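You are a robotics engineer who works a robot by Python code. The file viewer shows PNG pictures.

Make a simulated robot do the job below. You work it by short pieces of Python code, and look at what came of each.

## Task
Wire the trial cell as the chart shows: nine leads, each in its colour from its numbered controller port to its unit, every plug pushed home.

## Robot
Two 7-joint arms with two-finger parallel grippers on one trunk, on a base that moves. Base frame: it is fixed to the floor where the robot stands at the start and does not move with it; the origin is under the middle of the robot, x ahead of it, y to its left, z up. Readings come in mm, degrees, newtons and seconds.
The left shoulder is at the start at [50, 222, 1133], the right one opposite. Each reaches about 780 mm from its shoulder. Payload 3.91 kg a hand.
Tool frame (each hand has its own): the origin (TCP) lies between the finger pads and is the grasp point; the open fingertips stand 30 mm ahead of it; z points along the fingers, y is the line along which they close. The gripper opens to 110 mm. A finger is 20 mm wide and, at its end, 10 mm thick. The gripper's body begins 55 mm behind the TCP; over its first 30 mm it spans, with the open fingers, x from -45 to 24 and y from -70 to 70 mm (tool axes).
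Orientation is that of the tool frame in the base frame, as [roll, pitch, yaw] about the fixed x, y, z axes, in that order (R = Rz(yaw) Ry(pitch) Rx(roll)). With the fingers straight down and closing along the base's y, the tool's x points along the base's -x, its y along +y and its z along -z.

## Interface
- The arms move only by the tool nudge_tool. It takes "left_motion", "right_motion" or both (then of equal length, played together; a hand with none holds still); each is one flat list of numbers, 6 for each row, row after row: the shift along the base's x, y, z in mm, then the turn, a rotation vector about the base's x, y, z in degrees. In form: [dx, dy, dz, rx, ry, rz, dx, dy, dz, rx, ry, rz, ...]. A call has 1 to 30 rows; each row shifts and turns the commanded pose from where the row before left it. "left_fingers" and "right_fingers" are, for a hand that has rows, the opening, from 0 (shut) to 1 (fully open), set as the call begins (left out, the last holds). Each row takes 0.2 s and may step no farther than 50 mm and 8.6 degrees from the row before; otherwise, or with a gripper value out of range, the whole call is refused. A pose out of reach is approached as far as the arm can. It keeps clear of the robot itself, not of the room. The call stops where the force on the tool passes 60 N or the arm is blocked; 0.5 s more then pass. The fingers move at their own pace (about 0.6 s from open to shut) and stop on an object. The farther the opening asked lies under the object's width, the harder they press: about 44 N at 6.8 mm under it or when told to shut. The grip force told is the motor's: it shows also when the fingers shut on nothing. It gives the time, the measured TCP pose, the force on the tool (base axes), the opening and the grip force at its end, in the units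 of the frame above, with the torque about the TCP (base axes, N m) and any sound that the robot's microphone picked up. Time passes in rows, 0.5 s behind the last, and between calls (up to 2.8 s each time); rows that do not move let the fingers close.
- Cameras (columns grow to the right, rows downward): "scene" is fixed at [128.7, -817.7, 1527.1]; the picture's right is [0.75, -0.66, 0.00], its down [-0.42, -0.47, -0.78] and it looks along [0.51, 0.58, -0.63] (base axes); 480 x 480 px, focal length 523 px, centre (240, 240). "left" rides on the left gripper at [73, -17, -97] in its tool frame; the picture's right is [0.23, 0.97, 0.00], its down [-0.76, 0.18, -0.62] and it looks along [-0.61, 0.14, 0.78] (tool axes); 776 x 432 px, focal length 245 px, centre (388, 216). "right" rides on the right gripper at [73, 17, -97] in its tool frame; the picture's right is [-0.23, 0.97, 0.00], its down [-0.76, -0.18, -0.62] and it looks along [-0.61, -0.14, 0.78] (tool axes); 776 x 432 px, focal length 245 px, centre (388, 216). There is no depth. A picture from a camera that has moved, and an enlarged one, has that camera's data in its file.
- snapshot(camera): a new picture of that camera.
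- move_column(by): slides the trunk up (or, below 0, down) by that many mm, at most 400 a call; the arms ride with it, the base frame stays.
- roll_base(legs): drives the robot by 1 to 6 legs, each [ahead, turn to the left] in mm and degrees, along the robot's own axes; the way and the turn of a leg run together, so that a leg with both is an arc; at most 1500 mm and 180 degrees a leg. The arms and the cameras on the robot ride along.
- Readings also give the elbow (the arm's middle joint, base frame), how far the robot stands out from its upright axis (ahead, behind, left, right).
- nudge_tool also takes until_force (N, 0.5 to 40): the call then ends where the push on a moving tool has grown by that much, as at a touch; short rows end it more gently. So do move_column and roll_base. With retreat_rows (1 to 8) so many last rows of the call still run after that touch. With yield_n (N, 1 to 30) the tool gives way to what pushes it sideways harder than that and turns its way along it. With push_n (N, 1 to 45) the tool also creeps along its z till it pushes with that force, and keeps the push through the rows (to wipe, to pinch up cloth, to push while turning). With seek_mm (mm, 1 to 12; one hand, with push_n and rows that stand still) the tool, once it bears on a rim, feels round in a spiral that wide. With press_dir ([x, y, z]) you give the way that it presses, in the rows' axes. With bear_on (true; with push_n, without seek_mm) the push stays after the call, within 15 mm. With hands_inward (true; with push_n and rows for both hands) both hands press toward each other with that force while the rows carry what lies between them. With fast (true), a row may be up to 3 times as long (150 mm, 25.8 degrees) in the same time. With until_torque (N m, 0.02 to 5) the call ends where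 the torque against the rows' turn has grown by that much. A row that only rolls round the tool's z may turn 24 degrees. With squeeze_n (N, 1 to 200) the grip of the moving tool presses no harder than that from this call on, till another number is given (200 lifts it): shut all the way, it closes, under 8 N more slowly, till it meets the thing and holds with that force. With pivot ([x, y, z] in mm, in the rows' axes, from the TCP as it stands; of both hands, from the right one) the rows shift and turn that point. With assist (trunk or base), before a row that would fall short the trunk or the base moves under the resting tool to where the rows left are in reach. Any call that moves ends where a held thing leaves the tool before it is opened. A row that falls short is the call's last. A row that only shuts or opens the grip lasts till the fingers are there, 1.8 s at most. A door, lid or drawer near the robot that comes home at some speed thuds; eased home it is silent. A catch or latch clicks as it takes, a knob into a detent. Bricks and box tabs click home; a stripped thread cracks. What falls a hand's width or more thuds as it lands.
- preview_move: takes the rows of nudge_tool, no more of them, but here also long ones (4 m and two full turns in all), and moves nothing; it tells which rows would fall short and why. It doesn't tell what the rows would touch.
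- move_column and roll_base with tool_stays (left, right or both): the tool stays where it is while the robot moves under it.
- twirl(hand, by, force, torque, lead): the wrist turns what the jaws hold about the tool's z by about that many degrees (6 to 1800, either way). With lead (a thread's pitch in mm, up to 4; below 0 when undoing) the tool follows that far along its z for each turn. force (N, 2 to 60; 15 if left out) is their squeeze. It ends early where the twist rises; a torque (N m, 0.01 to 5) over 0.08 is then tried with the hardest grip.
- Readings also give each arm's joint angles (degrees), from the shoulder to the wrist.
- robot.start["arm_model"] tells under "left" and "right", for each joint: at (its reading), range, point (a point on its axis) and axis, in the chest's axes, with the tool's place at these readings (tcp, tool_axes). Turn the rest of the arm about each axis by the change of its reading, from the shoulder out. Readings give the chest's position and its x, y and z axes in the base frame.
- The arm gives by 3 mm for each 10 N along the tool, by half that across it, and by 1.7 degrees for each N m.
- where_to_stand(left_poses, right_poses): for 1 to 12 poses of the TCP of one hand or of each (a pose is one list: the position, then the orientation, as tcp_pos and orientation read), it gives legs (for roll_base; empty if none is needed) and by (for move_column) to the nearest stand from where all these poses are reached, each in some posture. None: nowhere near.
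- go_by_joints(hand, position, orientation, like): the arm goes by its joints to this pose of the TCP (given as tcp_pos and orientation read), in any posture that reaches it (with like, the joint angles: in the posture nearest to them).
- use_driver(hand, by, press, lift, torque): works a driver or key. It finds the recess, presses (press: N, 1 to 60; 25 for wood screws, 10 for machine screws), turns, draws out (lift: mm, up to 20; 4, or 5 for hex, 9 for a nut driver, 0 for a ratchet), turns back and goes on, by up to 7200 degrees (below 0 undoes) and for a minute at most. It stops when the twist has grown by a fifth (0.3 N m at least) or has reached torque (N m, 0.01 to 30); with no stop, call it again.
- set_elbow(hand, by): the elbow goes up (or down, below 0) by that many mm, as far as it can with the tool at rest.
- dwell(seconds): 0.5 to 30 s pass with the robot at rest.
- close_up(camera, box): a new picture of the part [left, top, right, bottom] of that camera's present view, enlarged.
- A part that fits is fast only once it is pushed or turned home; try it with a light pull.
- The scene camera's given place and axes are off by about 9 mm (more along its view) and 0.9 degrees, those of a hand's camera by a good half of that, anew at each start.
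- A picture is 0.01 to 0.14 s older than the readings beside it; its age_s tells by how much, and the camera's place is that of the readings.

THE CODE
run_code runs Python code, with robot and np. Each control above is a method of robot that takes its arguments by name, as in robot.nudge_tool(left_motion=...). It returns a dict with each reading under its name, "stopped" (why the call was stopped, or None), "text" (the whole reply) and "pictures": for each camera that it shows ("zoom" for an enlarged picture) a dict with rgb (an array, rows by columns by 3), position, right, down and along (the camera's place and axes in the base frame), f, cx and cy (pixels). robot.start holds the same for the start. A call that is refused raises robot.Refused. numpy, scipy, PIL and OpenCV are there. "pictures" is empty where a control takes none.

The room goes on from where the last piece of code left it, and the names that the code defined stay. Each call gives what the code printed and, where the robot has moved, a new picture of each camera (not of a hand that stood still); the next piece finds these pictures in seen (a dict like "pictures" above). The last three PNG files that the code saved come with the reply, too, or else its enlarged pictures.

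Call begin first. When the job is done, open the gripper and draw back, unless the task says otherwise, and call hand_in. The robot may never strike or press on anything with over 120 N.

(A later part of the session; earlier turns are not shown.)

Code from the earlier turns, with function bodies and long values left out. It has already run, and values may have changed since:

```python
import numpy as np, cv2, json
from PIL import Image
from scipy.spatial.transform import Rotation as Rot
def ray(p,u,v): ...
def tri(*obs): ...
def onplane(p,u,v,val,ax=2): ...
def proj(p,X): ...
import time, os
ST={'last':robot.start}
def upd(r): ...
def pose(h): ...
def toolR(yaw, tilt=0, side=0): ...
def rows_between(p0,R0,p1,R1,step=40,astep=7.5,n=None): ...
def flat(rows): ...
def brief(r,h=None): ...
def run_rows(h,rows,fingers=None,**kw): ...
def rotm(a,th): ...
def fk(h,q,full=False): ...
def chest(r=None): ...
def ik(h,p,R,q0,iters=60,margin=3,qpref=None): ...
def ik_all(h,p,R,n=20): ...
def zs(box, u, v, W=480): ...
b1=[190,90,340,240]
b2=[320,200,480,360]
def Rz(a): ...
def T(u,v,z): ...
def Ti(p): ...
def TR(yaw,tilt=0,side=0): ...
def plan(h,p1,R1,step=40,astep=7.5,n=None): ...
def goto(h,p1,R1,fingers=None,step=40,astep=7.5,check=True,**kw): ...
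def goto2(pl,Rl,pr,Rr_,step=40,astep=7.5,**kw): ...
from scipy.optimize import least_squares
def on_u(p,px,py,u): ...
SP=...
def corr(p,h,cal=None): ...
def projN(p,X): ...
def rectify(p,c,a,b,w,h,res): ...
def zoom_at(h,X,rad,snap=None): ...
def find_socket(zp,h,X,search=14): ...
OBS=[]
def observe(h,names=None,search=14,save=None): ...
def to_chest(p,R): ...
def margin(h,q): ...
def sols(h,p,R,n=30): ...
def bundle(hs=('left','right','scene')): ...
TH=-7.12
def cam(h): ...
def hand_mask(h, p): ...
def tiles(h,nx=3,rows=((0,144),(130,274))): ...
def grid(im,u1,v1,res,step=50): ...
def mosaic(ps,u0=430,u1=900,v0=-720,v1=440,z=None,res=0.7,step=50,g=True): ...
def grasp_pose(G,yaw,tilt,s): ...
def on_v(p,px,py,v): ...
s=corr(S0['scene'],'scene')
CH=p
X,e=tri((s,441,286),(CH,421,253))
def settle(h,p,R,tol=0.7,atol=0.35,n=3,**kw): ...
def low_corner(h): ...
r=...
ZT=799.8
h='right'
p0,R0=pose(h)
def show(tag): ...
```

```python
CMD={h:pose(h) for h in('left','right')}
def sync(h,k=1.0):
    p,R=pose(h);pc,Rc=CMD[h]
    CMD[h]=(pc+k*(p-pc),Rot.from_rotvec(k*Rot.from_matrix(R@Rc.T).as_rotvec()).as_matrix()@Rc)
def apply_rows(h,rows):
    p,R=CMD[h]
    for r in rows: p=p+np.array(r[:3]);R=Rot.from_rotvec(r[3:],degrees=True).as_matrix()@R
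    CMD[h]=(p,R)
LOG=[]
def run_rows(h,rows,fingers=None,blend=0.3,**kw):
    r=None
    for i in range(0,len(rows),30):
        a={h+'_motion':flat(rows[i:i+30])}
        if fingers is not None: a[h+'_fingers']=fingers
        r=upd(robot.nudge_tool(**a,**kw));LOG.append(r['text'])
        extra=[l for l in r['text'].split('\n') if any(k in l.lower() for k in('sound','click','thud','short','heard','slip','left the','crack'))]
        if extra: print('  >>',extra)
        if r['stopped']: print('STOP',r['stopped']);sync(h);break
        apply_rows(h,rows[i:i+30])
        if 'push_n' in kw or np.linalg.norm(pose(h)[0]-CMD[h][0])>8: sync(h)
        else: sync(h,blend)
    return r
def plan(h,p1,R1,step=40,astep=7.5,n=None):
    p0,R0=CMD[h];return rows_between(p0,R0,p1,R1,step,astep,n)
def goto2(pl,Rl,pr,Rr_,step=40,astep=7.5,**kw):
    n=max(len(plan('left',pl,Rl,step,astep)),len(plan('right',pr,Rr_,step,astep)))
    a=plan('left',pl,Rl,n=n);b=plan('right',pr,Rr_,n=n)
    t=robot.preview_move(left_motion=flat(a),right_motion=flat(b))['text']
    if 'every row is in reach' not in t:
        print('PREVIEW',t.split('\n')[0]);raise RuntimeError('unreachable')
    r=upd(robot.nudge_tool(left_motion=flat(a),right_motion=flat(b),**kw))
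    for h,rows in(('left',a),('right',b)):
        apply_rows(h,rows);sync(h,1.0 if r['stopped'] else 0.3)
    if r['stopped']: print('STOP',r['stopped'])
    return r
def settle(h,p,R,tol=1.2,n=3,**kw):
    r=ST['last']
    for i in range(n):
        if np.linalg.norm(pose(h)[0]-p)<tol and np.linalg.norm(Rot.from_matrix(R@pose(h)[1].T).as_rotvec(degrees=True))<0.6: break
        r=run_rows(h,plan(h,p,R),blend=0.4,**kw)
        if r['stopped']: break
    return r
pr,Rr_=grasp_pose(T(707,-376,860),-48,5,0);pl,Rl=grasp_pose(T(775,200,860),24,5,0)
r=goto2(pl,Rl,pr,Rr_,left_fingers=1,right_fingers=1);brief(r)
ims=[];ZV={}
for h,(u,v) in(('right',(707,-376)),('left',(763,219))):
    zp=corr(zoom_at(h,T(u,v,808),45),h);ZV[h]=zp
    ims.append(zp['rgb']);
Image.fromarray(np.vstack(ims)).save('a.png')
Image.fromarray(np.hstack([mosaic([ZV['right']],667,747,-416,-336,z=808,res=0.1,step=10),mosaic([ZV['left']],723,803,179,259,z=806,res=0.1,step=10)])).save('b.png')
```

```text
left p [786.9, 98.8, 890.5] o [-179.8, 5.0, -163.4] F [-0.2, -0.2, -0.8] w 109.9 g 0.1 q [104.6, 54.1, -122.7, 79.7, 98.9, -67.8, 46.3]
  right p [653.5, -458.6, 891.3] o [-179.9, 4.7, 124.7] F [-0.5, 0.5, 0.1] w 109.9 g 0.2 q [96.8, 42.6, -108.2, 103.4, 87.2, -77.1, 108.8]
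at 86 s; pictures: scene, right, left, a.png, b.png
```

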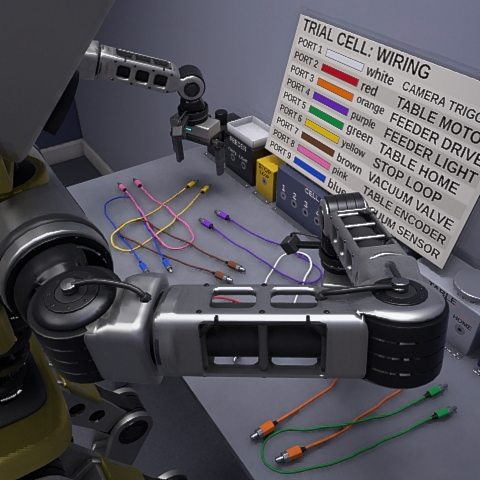

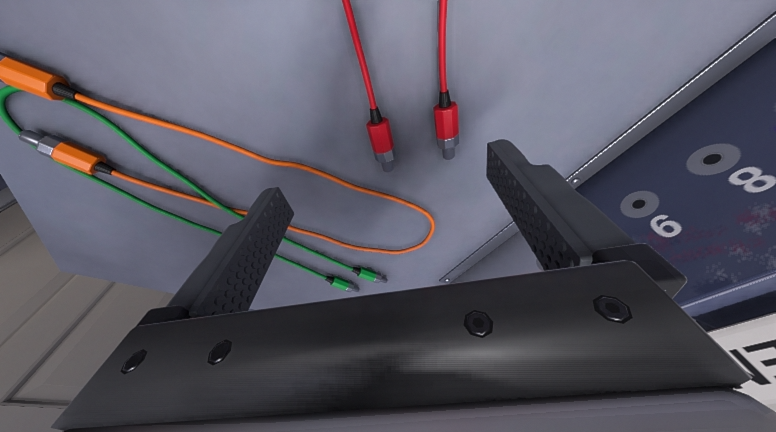

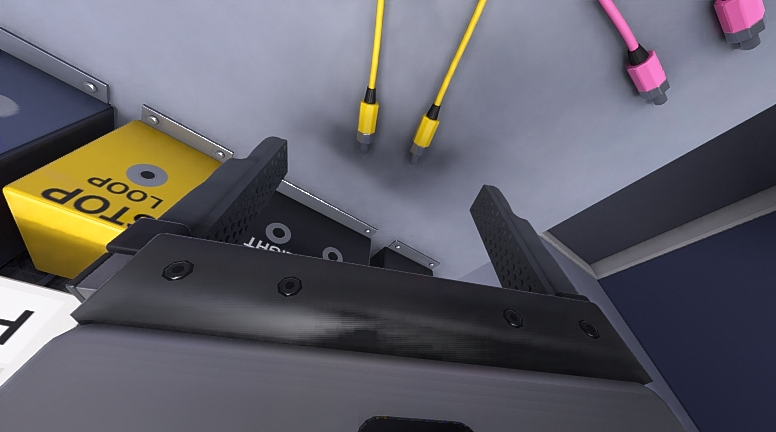

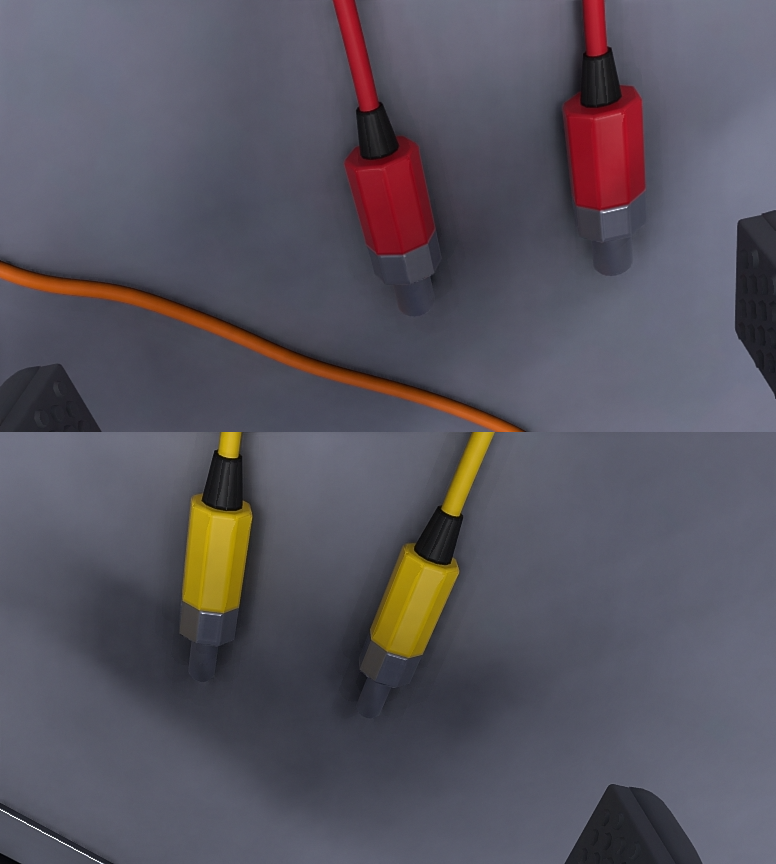

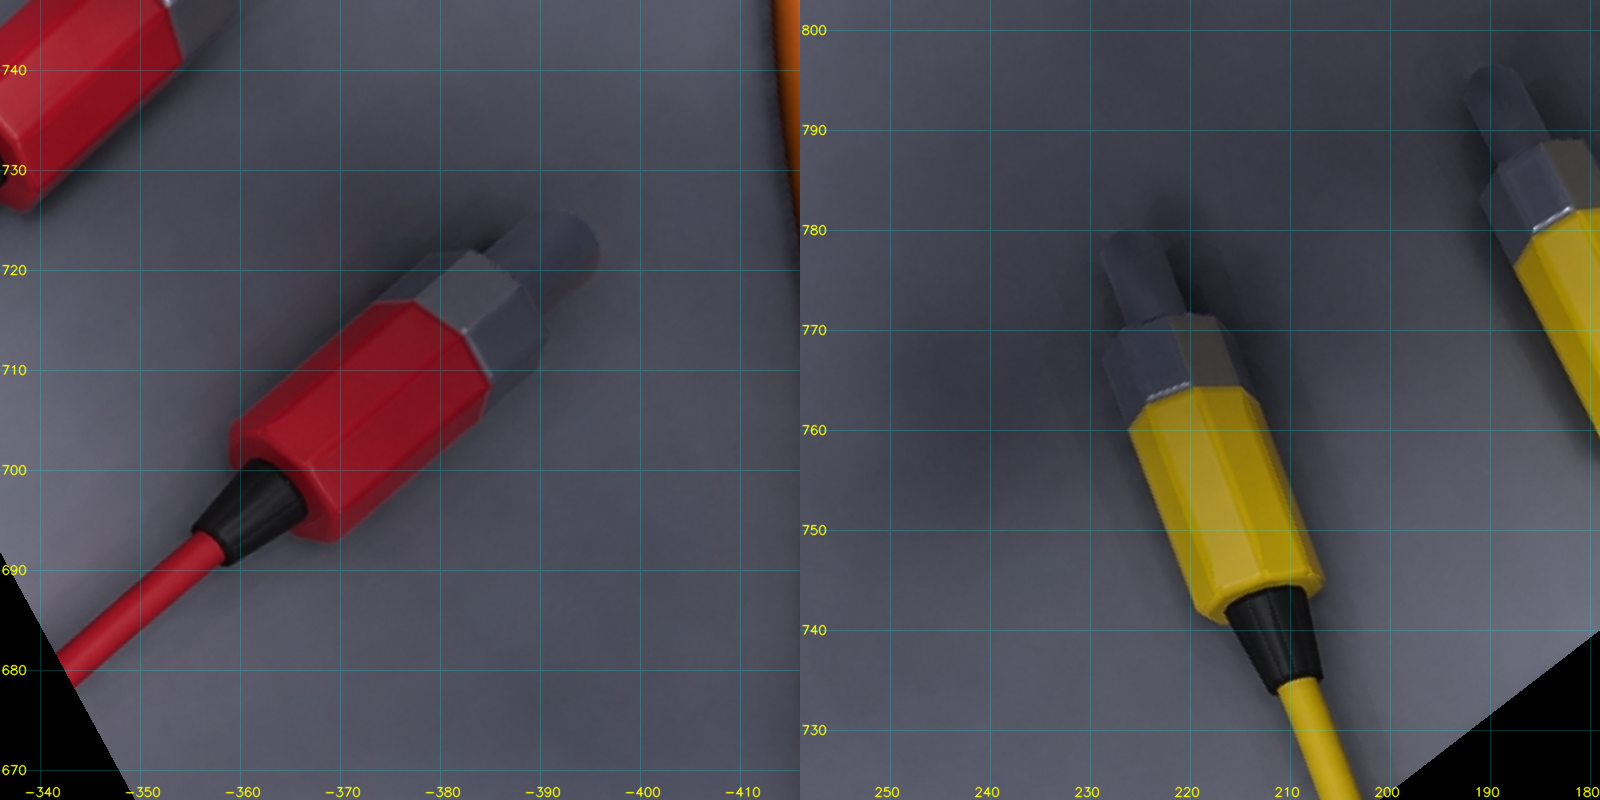

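```python
from scipy.optimize import minimize
BIG={'red','orange','purple','brown'}
def dims(col): return (15.0,4.7) if col in BIG else (12.0,3.2)
def axes(hd,pitch=0):
    return (Rot.from_euler('z',hd+TH,degrees=True)*Rot.from_euler('y',-pitch,degrees=True)).as_matrix()
A8=np.radians(22.5+45*np.arange(8));A16=np.radians(22.5*np.arange(16))
def ringpts(s,r,A): return np.c_[np.full(len(A),s),r*np.cos(A),r*np.sin(A)]
def parts(col):
    w,rt=dims(col);r=w/2/np.cos(np.pi/8)
    return dict(body=np.r_[ringpts(-28,r,A8),ringpts(-7.5,r,A8)],nut=np.r_[ringpts(-7.5,r,A8),ringpts(0,r,A8)],
      tip=np.r_[ringpts(0,rt,A16),ringpts(10.5,rt,A16),ringpts(12,rt-1.3,A16)],boot=np.r_[ringpts(-28,4.0,A16),ringpts(-37.5,2.6,A16)])
HUE={'red':(352,14,.5),'orange':(22,11,.62),'yellow':(48,12,.45),'green':(140,25,.4),'blue':(222,14,.55),'purple':(268,15,.45),'pink':(325,16,.25),'brown':(17,16,.25)}
def colmask(rgb,col):
    hsv=cv2.cvtColor(cv2.GaussianBlur(rgb,(0,0),1).astype(np.float32)/255,cv2.COLOR_RGB2HSV);H,S,V=hsv[...,0],hsv[...,1],hsv[...,2]
    if col=='white': return ((V>np.median(V)*1.22)&(S<0.2))
    h0,dh,s0=HUE[col];m=(np.abs((H-h0+180)%360-180)<dh)&(S>s0)&(V>0.15)
    return m
def draw_plug(im,p,col,Sh,A,c=(0,255,255)):
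    for k,pts in parts(col).items():
        uv=projN(p,pts@A.T+Sh)-.5
        cv2.polylines(im,[cv2.convexHull(np.round(uv*16).astype(np.int32))],True,c,1,cv2.LINE_AA,4)
    return im
def fit_plug(p,col,u,v,hd,free_z=False,wide=True):
    # u,v: centre of the coloured body
    w,_=dims(col);P=parts(col);z0=ZT+w/2
    c=proj(p,T(u,v,z0));sc=p['f']/((T(u,v,z0)-p['position'])@p['along']);k=min(1,4.0/sc)
    rgb=cv2.resize(p['rgb'],None,fx=k,fy=k,interpolation=cv2.INTER_AREA);q=dict(p,f=p['f']*k,cx=p['cx']*k,cy=p['cy']*k)
    M=colmask(rgb,col).astype(np.float32);g=rgb.max(2).astype(np.float32);D=(g<0.45*np.median(g)+5).astype(np.float32)
    def pl(x):
        A=axes(x[2],x[4] if free_z else 0);return T(x[0],x[1],z0+(x[3] if free_z else 0))+A[:,0]*17.75,A
    def score(x,M,D):
        Sh,A=pl(x);ms=[]
        for n in('body','boot'):
            uv=projN(q,P[n]@A.T+Sh)-.5;m=np.zeros(M.shape,np.uint8)
            cv2.fillConvexPoly(m,cv2.convexHull(np.round(uv*16).astype(np.int32)),255,cv2.LINE_AA,4);ms.append(m.astype(np.float32)/255)
        b,t=ms
        if (q['position']-Sh)@A[:,0]<-28: b=b*(1-t)
        else: t=t*(1-b)
        return -((b*(M-.5)).sum()+1.5*(t*(D-.5)).sum())/(0.5*(b.sum()+1.5*t.sum())+1e-6)*np.sqrt(b.sum()+t.sum())
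    x=np.array([u,v,hd]+([0,0] if free_z else []),float)
    if wide:
        ker=max(3,int(sc*k*7));Mo=cv2.morphologyEx(M,cv2.MORPH_OPEN,cv2.getStructuringElement(cv2.MORPH_ELLIPSE,(ker,ker)))
        n,lab,st,cen=cv2.connectedComponentsWithStats(Mo.astype(np.uint8))
        if n>1:
            cs=[Ti(onplane(q,*(cen[i]+.5),z0)) for i in range(1,n)];cs=min(cs,key=lambda a:np.hypot(a[0]-u,a[1]-v))
            if np.hypot(cs[0]-u,cs[1]-v)<25: x[:2]=cs[:2]
        x[2]=min(np.arange(hd-40,hd+41,5.),key=lambda a:score(np.r_[x[:2],a,x[3:]],M,D))
    for sg,stp in((3,2.),(1,.7)):
        Mb=cv2.GaussianBlur(M,(0,0),sg);Db=cv2.GaussianBlur(D,(0,0),sg)
        f=minimize(score,x,args=(Mb,Db),method='Nelder-Mead',options=dict(initial_simplex=np.vstack([x,x+np.diag(np.array([1,1,3,1,3][:len(x)])*stp)]),xatol=.05,fatol=.01,maxfev=400));x=f.x
    Sh,A=pl(x)
    return dict(col=col,x=x,Sh=Sh,A=A,im=draw_plug(p['rgb'].copy(),p,col,Sh,A))
t=time.time()
f1=fit_plug(ZV['right'],'red',707,-376,-48);f2=fit_plug(ZV['left'],'yellow',763,219,21)
print(f1['x'],f2['x'],time.time()-t)
Image.fromarray(cv2.resize(np.vstack([f1['im'][50:380,200:600],f2['im'][30:360,200:600]]),None,fx=2,fy=2)).save('a.png')
```

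```text
[ 705.  -371.7  -49.1] [752.3 216.2  21.2] 0.6173810958862305
at 86 s; pictures: a.png
```

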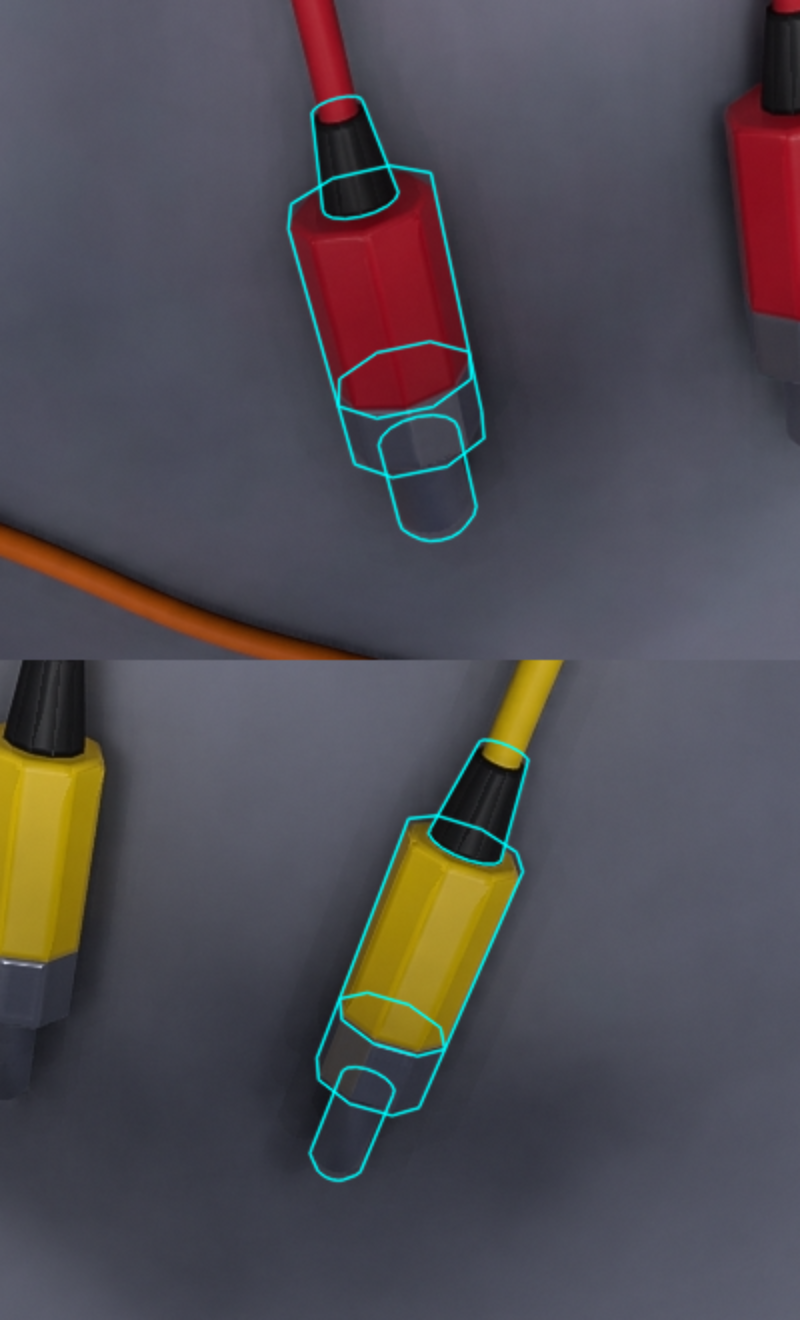

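```python
TILT=20.
HELD={}
def gpose(f,clear=0.8,sg=-17.5,tilt=None):
    tilt=TILT if tilt is None else tilt
    G=f['Sh']+f['A'][:,0]*sg;hd=f['x'][2];a=np.radians(tilt)
    s=(G[2]-ZT-clear-10*np.sin(a))/np.cos(a)
    return grasp_pose(G,hd,tilt,s)
def turn_rows(h,p1,hd1,tilt1,way=None,step=40,astep=7.5):
    # interpolate heading and tilt separately; way: total heading change if given
    p0,R0=CMD[h];hd0,t0=head_tilt(R0);d=(hd1-hd0+180)%360-180
    if way is not None and np.sign(d)!=np.sign(way): d+=360*np.sign(way)
    n=max(1,int(np.ceil(np.linalg.norm(p1-p0)/step)),int(np.ceil(np.hypot(d,tilt1-t0)/astep)))
    rows=[];pp,Rp=p0,R0
    for i in range(1,n+1):
        pn=p0+(p1-p0)*i/n;Rn=TR(hd0+d*i/n,t0+(tilt1-t0)*i/n)
        rows.append(list(pn-pp)+list(Rot.from_matrix(Rn@Rp.T).as_rotvec(degrees=True)));pp,Rp=pn,Rn
    return rows
def head_tilt(R):
    y=R[:,1];hd=np.degrees(np.arctan2(-y[0],y[1]));f=np.array([np.cos(np.radians(hd)),np.sin(np.radians(hd)),0])
    return (hd-TH+180)%360-180,np.degrees(np.arctan2(R[:,2]@f,-R[2,2]))
def check(h,rows):
    rr=rows
    if len(rows)>30:
        rr=[]
        for i in range(0,len(rows),2):
            a=rows[i:i+2];R=Rot.identity()
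            for x in a: R=Rot.from_rotvec(x[3:],degrees=True)*R
            rr.append(list(np.sum(a,0)[:3])+list(R.as_rotvec(degrees=True)))
    t=robot.preview_move(**{h+'_motion':flat(rr)})['text']
    if 'every row is in reach' not in t:
        print('PREVIEW',t.split('\n')[0]);raise RuntimeError('unreachable')
def fly(h,p1,hd1,tilt1,way=None,fingers=None,step=40,astep=7.5,**kw):
    rows=turn_rows(h,np.array(p1,float),hd1,tilt1,way,step,astep);check(h,rows)
    return run_rows(h,rows,fingers,**kw)
def crop(im,c,w=380,h=300):
    H,W=im.shape[:2];x=int(np.clip(c[0]-w/2,0,W-w));y=int(np.clip(c[1]-h/2,0,H-h));return im[y:y+h,x:x+w]
def look(h,col,u,v,hd,**kw):
    zp=corr(zoom_at(h,T(u,v,ZT+7),42),h);f=fit_plug(zp,col,u,v,hd,**kw);f['pic']=zp
    print('plug',col,np.round(f['x'],1));return f
def hover(h,col,u,v,hd,way=None,up=45,fingers=0.62,tilt=None):
    tilt=TILT if tilt is None else tilt
    p,R=grasp_pose(T(u,v,ZT+7+up),hd,tilt,3)
    r=fly(h,p,hd,tilt,way,fingers)
    f=look(h,col,u,v,hd);Image.fromarray(f['im']).save('look.png');return f
def grab(h,f,opening=30,sg=-17.5,tilt=None,lift=45):
    tilt=TILT if tilt is None else tilt
    p,R=gpose(f,sg=sg,tilt=tilt);col=f['col']
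    r=goto(h,p+[0,0,22],R,fingers=opening/110);settle(h,p+[0,0,22],R,n=2)
    r=run_rows(h,plan(h,p+[0,0,3],R,step=6),until_force=3)
    if r['stopped']: print('blocked at',low_corner(h)-ZT);return None
    e=pose(h)[0]-(p+[0,0,3]);print('err above',Ti(e))
    if np.linalg.norm(e[:2])>1.5: run_rows(h,[list(-0.6*e*[1,1,0])+[0,0,0]])
    for i in range(4):
        d=low_corner(h)-ZT
        if d<1.3: break
        r=run_rows(h,[[0,0,-(d-0.7)/2,0,0,0]]*2,until_force=2.5,blend=0)
        if r['stopped']: break
    print('corner above table',round(low_corner(h)-ZT,1),'err',Ti(pose(h)[0]-p))
    if low_corner(h)-ZT>2.5: print('too high');return None
    r=run_rows(h,[[0]*6]*2,fingers=0,squeeze_n=12,blend=0)
    r=run_rows(h,[[0]*6]*2,fingers=0,squeeze_n=200,blend=0)
    pt,Rt=pose(h);Sh=Rt.T@(f['Sh']-pt);Sh[1]=0;a=Rt.T@f['A'][:,0];a[1]=0;a/=np.linalg.norm(a)
    y=np.array([0,1.,0]);HELD[h]=dict(col=col,Sh=Sh,A=np.c_[a,y,np.cross(a,y)])
    print('width',r[h+'_gripper_width'],'grip',r[h+'_finger_force'],'F',r[h+'_force'],'Sh in tool',Sh)
    if lift: r=run_rows(h,[[0,0,lift/5,0,0,0]]*5,until_force=8);print('lifted: width',r[h+'_gripper_width'],'F',r[h+'_force'])
    return r
def held_world(h):
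    pt,Rt=pose(h);H=HELD[h];return pt+Rt@H['Sh'],Rt@H['A']
def held_view(h,c=None,rad=38,save='held.png',extra=None):
    c=c or h;Sh,A=held_world(h);zp=corr(zoom_at(c,Sh-A[:,0]*8,rad),c)
    im=draw_plug(zp['rgb'].copy(),zp,HELD[h]['col'],Sh,A)
    if save: Image.fromarray(np.hstack([zp['rgb'],im])).save(save)
    return zp
f=hover('right','red',705,-372,-49)
grab('right',f)
held_view('right');
```

```text
plug red [ 704.1 -373.1  -49.6]
err above [-0.8  0.9 -1.3]
corner above table 1.1 err [ 0.7 -0.6  0.3]
width 14.6 grip 40.8 F [0.2, -0.2, 0.6] Sh in tool [-15.5   0.   31.2]
lifted: width 14.5 F [1.0, -0.3, 0.5]
at 95 s; pictures: scene, right, look.png, held.png
```

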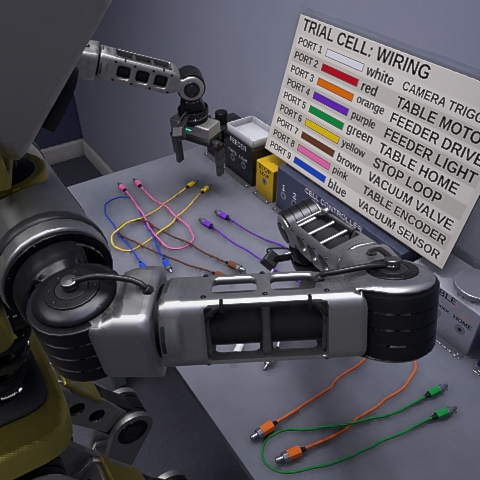

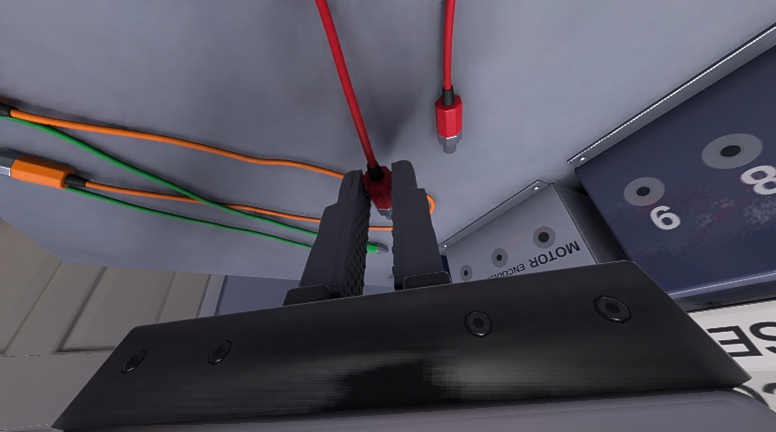

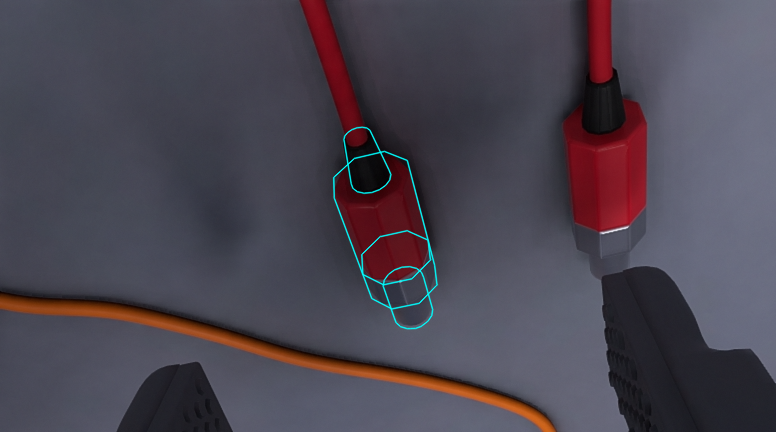

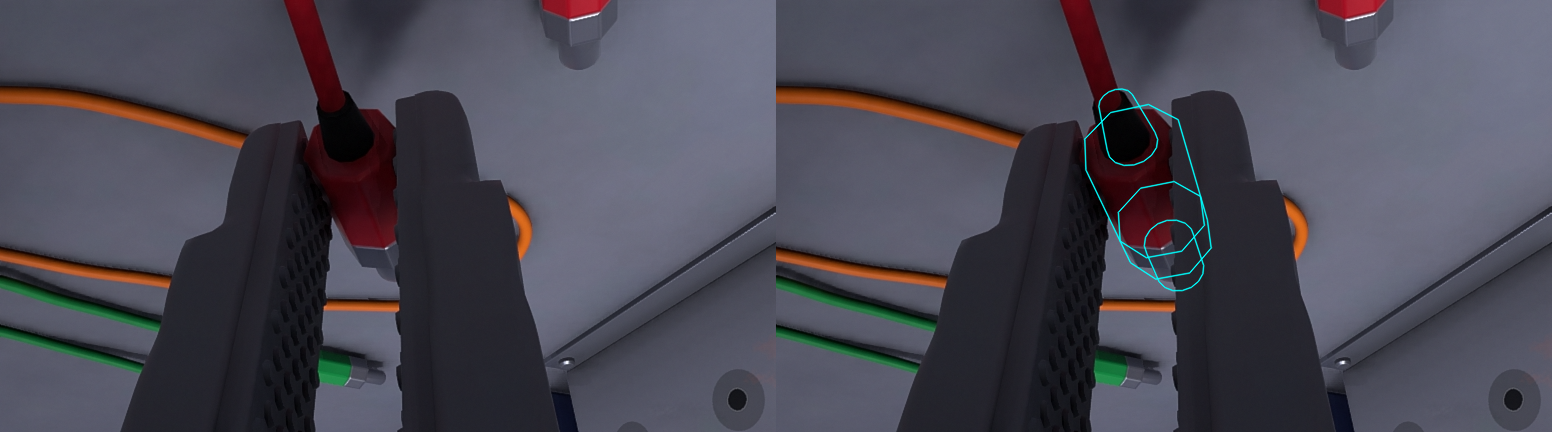

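```python
def ins_pose(h,S,gap):
    # tool pose that puts the plug's shoulder gap mm before socket S, axis along u
    H=HELD[h];a=H['A'][:,0];tilt=np.degrees(np.arctan2(a[2],-a[0]))
    R=TR(0,tilt);return S-T(gap,0,0)-R@H['Sh'],R,tilt
def local_fix(h,n,names=None):
    names=names or sorted(SP,key=lambda k:np.linalg.norm(SP[k]-SP[n]))[:5]
    k0=len(OBS);o=observe(h,names,search=6);obs=OBS[k0:]
    if not obs: return np.zeros(3)
    def res(d):
        out=[]
        for ob in obs:
            p=corr(ob['p'],h);oo,dd=ray(p,*ob['uv']);X=SP[ob['n']]+T(*d);e=(X-oo)-dd*((X-oo)@dd);out+=list(e/0.4)
        return np.r_[out,d/np.array([0.8,2,2])]
    f=least_squares(res,np.zeros(3),loss='soft_l1');print('local fix',np.round(f.x,2));return T(*f.x)
h='right'
p,R,tl=ins_pose(h,SP['motor'],40)
r=fly(h,p,0,tl,step=20,astep=5);brief(r,h)
d=local_fix(h,'motor')
held_view(h);
```

```text
right p [756.5, -487.7, 866.5] o [179.7, 20.4, 172.8] F [0.0, 0.8, -0.2] w 14.5 g 40.1 q [93.6, 39.2, -112.3, 88.1, 76.1, -57.2, 55.4]
right {'p9': ([-0.9, -1.6], np.float64(7.0)), 'home': ([-0.5, -0.8], np.float64(7.1)), 'p8': ([-1.0, -1.4], np.float64(7.0))}
local fix [ 0.2 -0.8 -1.4]
at 98 s; pictures: scene, right, held.png
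```

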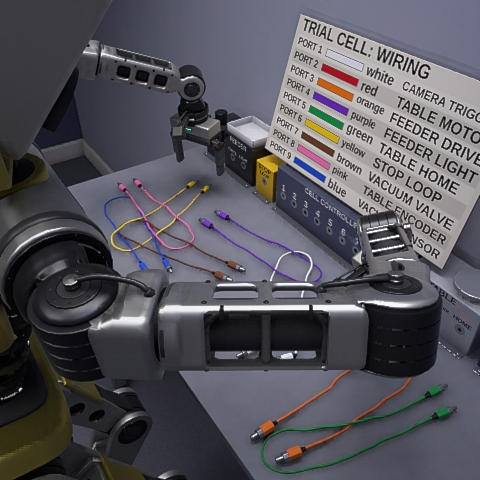

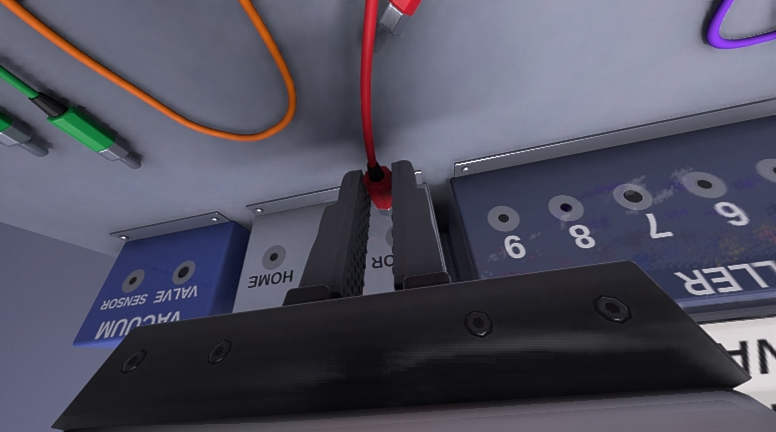

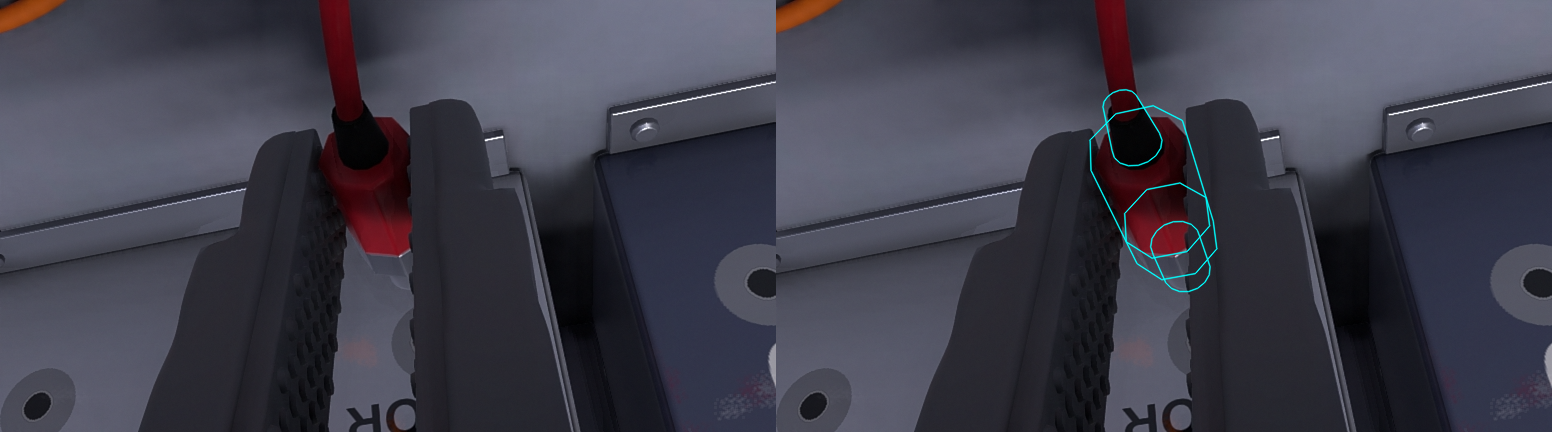

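```python
print(robot.snapshot(camera='right').keys())
S=SP['motor']+d
def rel(h,S):
    Sh,A=held_world(h);return Ti(Sh-S)
p,R,tl=ins_pose(h,S,17)
r=run_rows(h,plan(h,p,R,step=6),until_force=4);settle(h,p,R,tol=0.9);print(rel(h,S))
ims=[held_view(h,save=None)['rgb']]
for i in range(14):
    r=run_rows(h,[list(T(1.5,0,0))+[0,0,0],[0]*6,[0]*6],blend=0)
    F=Ti(r[h+'_force']);print(i,rel(h,S),'cmd',Ti(CMD[h][0]-pose(h)[0]),'F',F)
    if np.linalg.norm(F)>9: break
ims.append(held_view(h,save=None)['rgb'])
Image.fromarray(np.hstack(ims)).save('held.png')
```

```text
dict_keys(['stopped', 'text', 'taken', 'pictures'])
[-18.2  -0.7  -0.8]
0 [-16.2   0.5  -0.8] cmd [ 0.2 -0.8  0.4] F [-0.3  0.4 -1.2]
1 [-13.8  -0.3  -1. ] cmd [-0.8  0.1  0.6] F [ 0.6 -0.2 -1.1]
2 [-13.5  -0.3  -1.3] cmd [ 0.4 -0.1  0.9] F [-3.1 -1.2  0.6]
3 [-13.5  -0.3  -1.3] cmd [1.8 0.  0.8] F [-4.8 -0.8  0.5]
4 [-13.9  -0.8  -1.9] cmd [3.6 0.4 1.2] F [-9.5 -1.1  1.9]
at 105 s; pictures: scene, right, held.png
```

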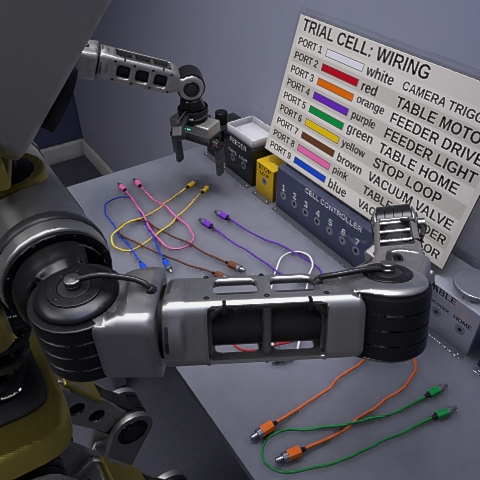

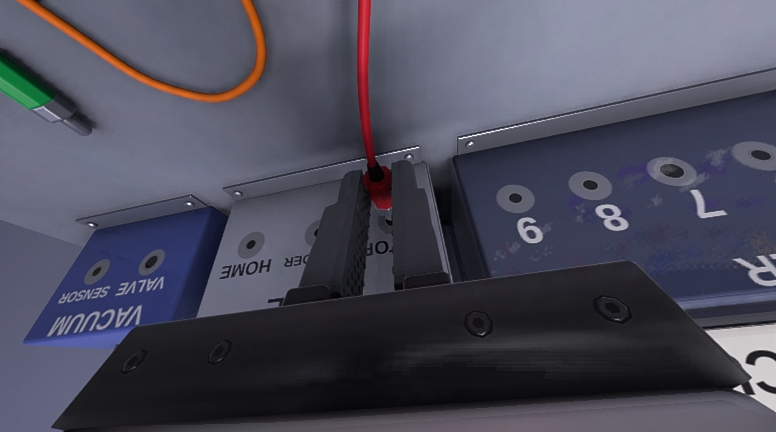

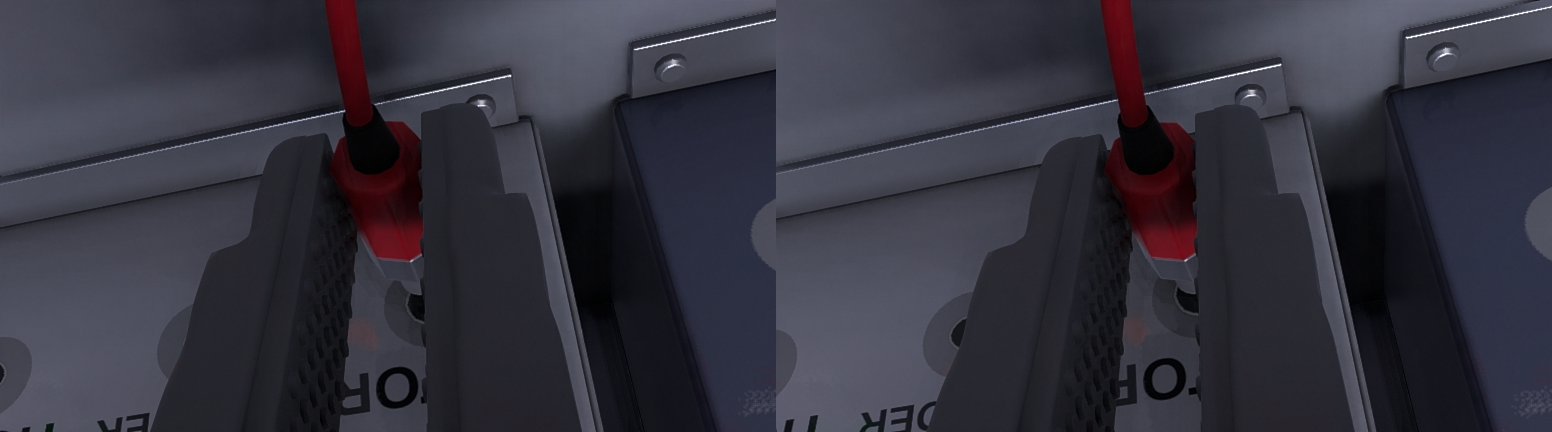

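```python
p,R,tl=ins_pose(h,S+[0,0,1.0],15.5)
r=run_rows(h,plan(h,p,R,step=6));print(rel(h,S))
r=run_rows(h,[[0]*6]*5,push_n=15,seek_mm=4,press_dir=list(T(1,0,0)))
print(r['text']);print(rel(h,S))
held_view(h);
```

```text
[-14.5  -0.3   0.8]
  >> ['heard: snap']
STOP stopped in row 5 (right hand): it sank and bears again, or is held from two sides; the commanded pose is now the measured one
clock: 109.3
left_tcp_pos: [788.5, 100.1, 889.1]
left_orientation: [-180.0, 5.0, -163.3]
left_force: [0.0, -0.8, 0.0]
left_mean force: [0.12, 0.13, -0.17]
left_moment: [0.03, 0.01, -0.03]
left_gripper_width: 109.9
left_finger_force: 0.0
left_joint angles: [103.7, 54.2, -122.0, 79.6, 98.3, -67.7, 46.3]
left_elbow: [519.4, 209.4, 1168.1]
right_tcp_pos: [795.9, -493.3, 869.9]
right_orientation: [-179.9, 16.8, 173.3]
right_force: [-3.4, -0.2, 1.8]
right_mean force: [-6.99, 0.83, 1.62]
right_moment: [-0.02, -0.01, -0.01]
right_gripper_width: 14.5
right_finger_force: 39.6
right_joint angles: [90.8, 32.3, -108.0, 71.7, 84.5, -60.8, 42.5]
right_elbow: [496.1, -611.8, 1128.8]
right joints allow a turn about the tool's z of: [130.0, -210.0]
the right tool went since the first touch: [8.6, -1.1, 2.0]
trunk travel left (down, up): [-376.0, 106.0]
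robot x, y, heading: [231.6, -210.0, -7.3]
stands out: [622.0, 293.0, 522.0, 436.0]
chest position: [231.8, -212.7, 1134.0]
chest axes: [[0.992, -0.1264, 0.0008], [0.1264, 0.992, 0.0], [-0.0008, 0.0001, 1.0]]
heard: snap
stopped in row 5 (right hand): it sank and bears again, or is held from two sides; the commanded pose is now the measured one
[-2.8  0.4  1.9]
at 109 s; pictures: scene, right, held.png
```

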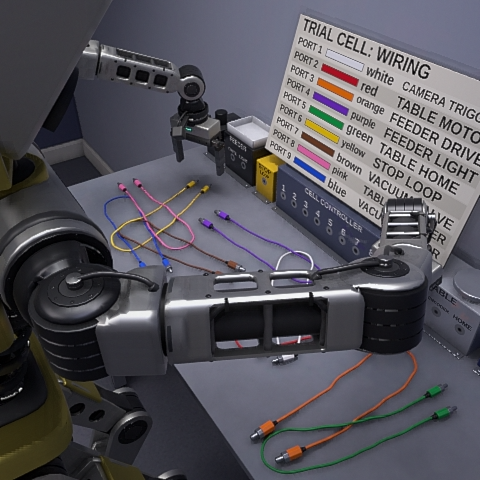

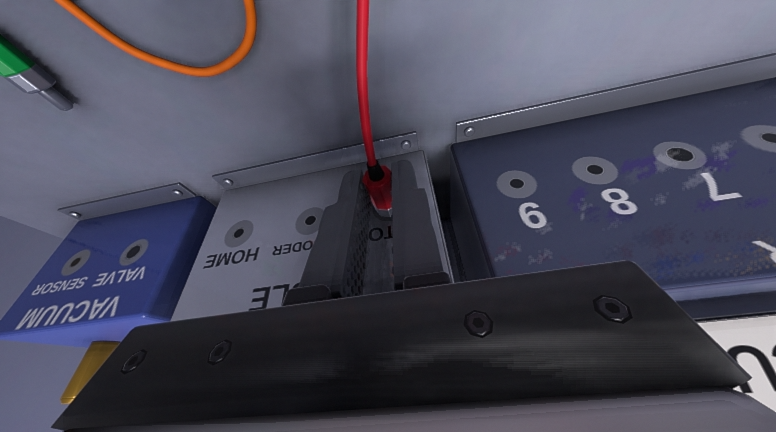

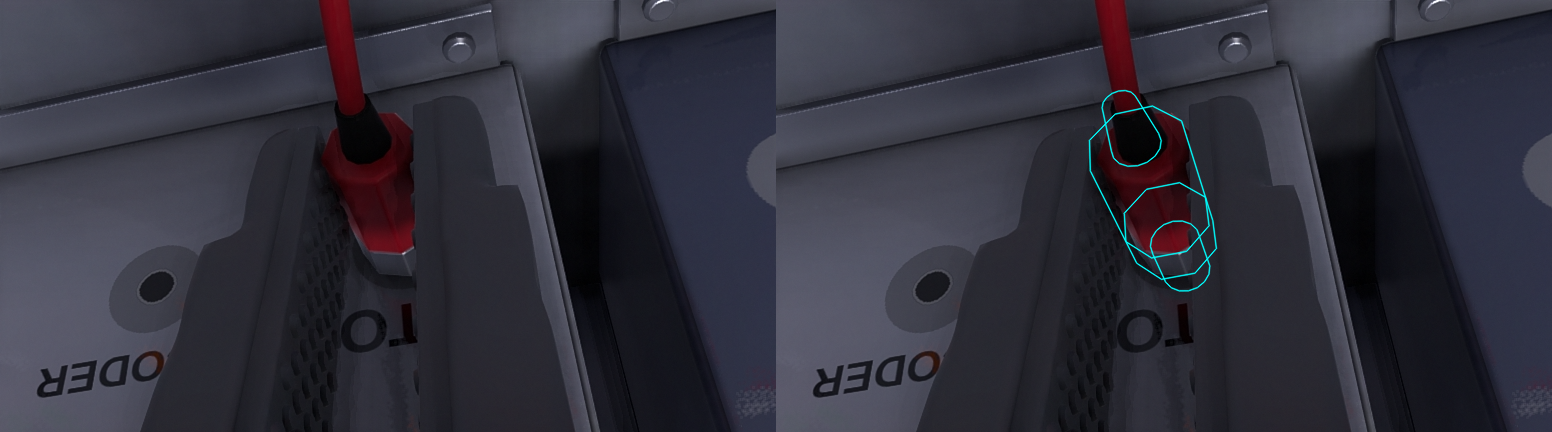

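```python
def tug(h,S,target=4.5):
    a=rel(h,S)
    for i in range(6):
        r=run_rows(h,[list(T(-1.0,0,0))+[0,0,0],[0]*6,[0]*6],blend=0)
        F=Ti(r[h+'_mean force']);b=rel(h,S)
        print('  tug',i,b,'F',F)
        if F[0]>target or b[0]<a[0]-4: break
    ok=F[0]>target-1.5 and b[0]>a[0]-3
    run_rows(h,[list(T(F[0]*0.28,0,0))+[0,0,0]],blend=0)
    return ok
def let_go(h,opening=28,up=50):
    r=run_rows(h,[[0]*6]*3,fingers=opening/110,blend=1.0)
    z=CMD[h][1][:,2];r=run_rows(h,[list(-z*up/5)+[0,0,0]]*5,until_force=6)
    HELD.pop(h,None);return r
print(tug(h,S))
r=let_go(h);brief(r,h)
r=fly(h,T(835,-400,950),20,5,fingers=1)
zp=corr(zoom_at(h,SP['motor']-T(10,0,0),35),h)
Image.fromarray(np.hstack([zp['rgb'],draw_plug(zp['rgb'].copy(),zp,'red',SP['motor'],axes(0))])).save('a.png')
```

```text
tug 0 [-2.7  0.6  1.9] F [-2.6 -1.7  2.4]
  tug 1 [-2.7  0.6  1.8] F [ 1.1 -1.4  1.6]
  tug 2 [-2.7  0.5  1.8] F [ 3.8 -0.7  2. ]
  tug 3 [-2.7  0.6  1.8] F [ 5.6 -0.7  1.6]
True
  right p [780.1, -491.1, 916.6] o [-180.0, 16.9, 173.1] F [0.4, 0.4, 0.9] w 28.1 g 0.1 q [95.6, 36.1, -105.8, 79.3, 84.9, -66.3, 45.0]
at 118 s; pictures: scene, right, a.png
```

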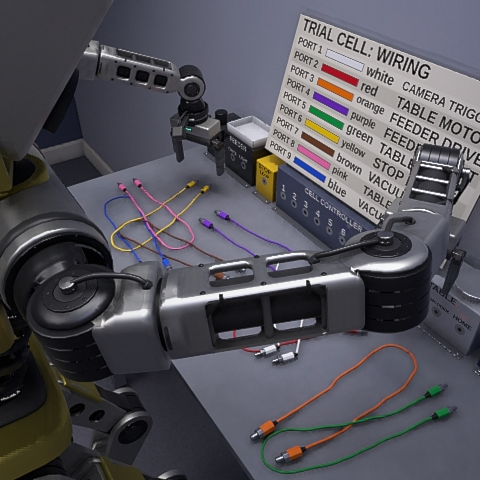

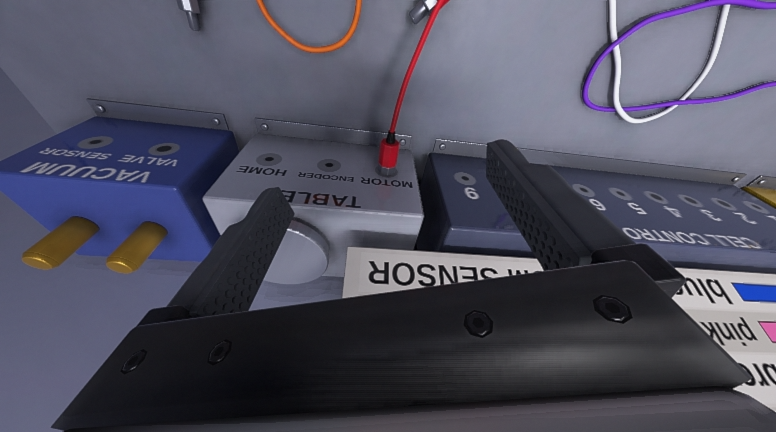

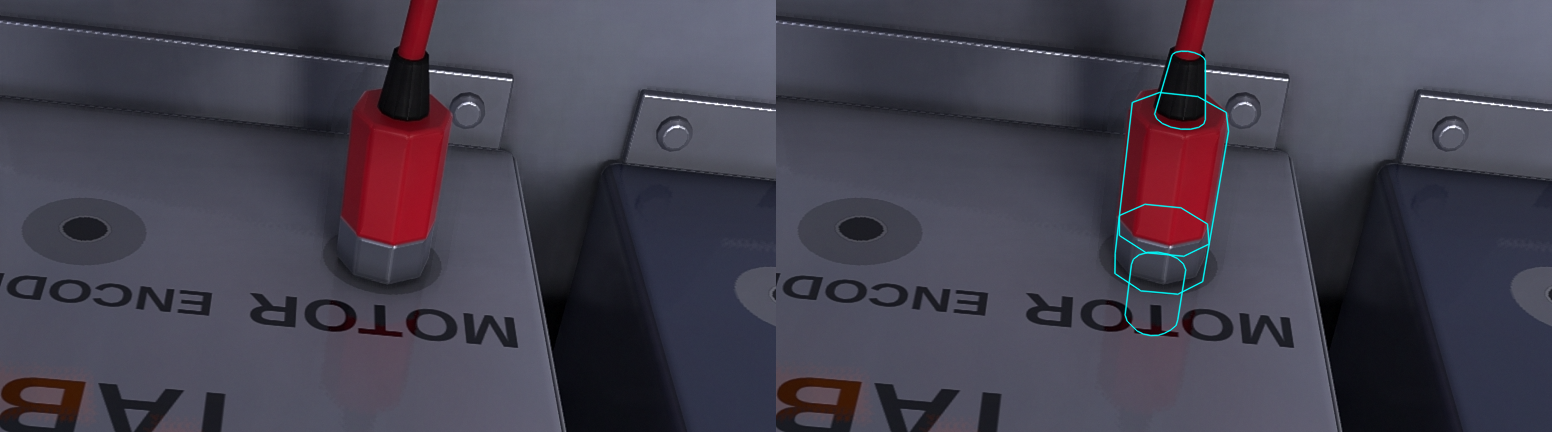

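```python
def hand_pts(h,w=110):
    s=-1 if h=='left' else 1
    return np.array([[x,y,z] for x in(-45,24) for y in(-72,72) for z in(-55,-100)]+[[x,y*(w/2+10),30] for x in(-10,10) for y in(-1,1)]+[[x,y*(w/2+20),-20] for x in(-12,12) for y in(-1,1)]+[[x,s*17+y,z] for x in(60,100) for y in(-25,25) for z in(-85,-135)]+[[x,y,-200] for x in(-45,45) for y in(-45,45)])
def clear_ok(h,rows,w=None):
    p,R=CMD[h];w=w or ST['last'][h+'_gripper_width'];P=hand_pts(h,w);worst=-1e9
    for r in rows:
        p=p+np.array(r[:3]);R=Rot.from_rotvec(r[3:],degrees=True).as_matrix()@R
        X=(P@R.T+p)@Rz(-TH).T;lim=np.where(X[:,2]>935,880+0.1*(X[:,2]-935),876)
        worst=max(worst,(X[:,0]-lim).max())
    return worst
_check=check
def check(h,rows,w=None):
    c=clear_ok(h,rows,w)
    if c>0: print('too near the units by',round(c,1));raise RuntimeError('clearance')
    _check(h,rows)
def fly(h,p1,hd1,tilt1,way=None,fingers=None,step=40,astep=7.5,**kw):
    rows=turn_rows(h,np.array(p1,float),hd1,tilt1,way,step,astep);check(h,rows,None if fingers is None else max(fingers*110,ST['last'][h+'_gripper_width']))
    return run_rows(h,rows,fingers,**kw)
print('now',clear_ok('right',[[0]*6]),ST['last']['right_force'])
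r=run_rows('right',[list(T(-30,0,10))+[0,0,0]]*3)
def overview(hands=('left','right'),vl=60,vr=-400,save='map.png',res=0.7):
    tg={'left':(T(610,vl,1090),-13),'right':(T(610,vr,1090),13)};ps=[]
    for h in hands:
        p,R=CMD[h]
        if p[2]<930: run_rows(h,[[0,0,(940-p[2])/3,0,0,0]]*3)
        fly(h,tg[h][0],tg[h][1],-8,fingers=0.0 if h not in HELD else None)
    for h in hands: ps+=tiles(h)
    ST['ps']=ps;Image.fromarray(mosaic(ps,res=res)).save(save)
overview()
```

```text
now 9.574447813051961 [0.1, -0.8, -1.1]
at 123 s; pictures: scene, right, left, map.png
```

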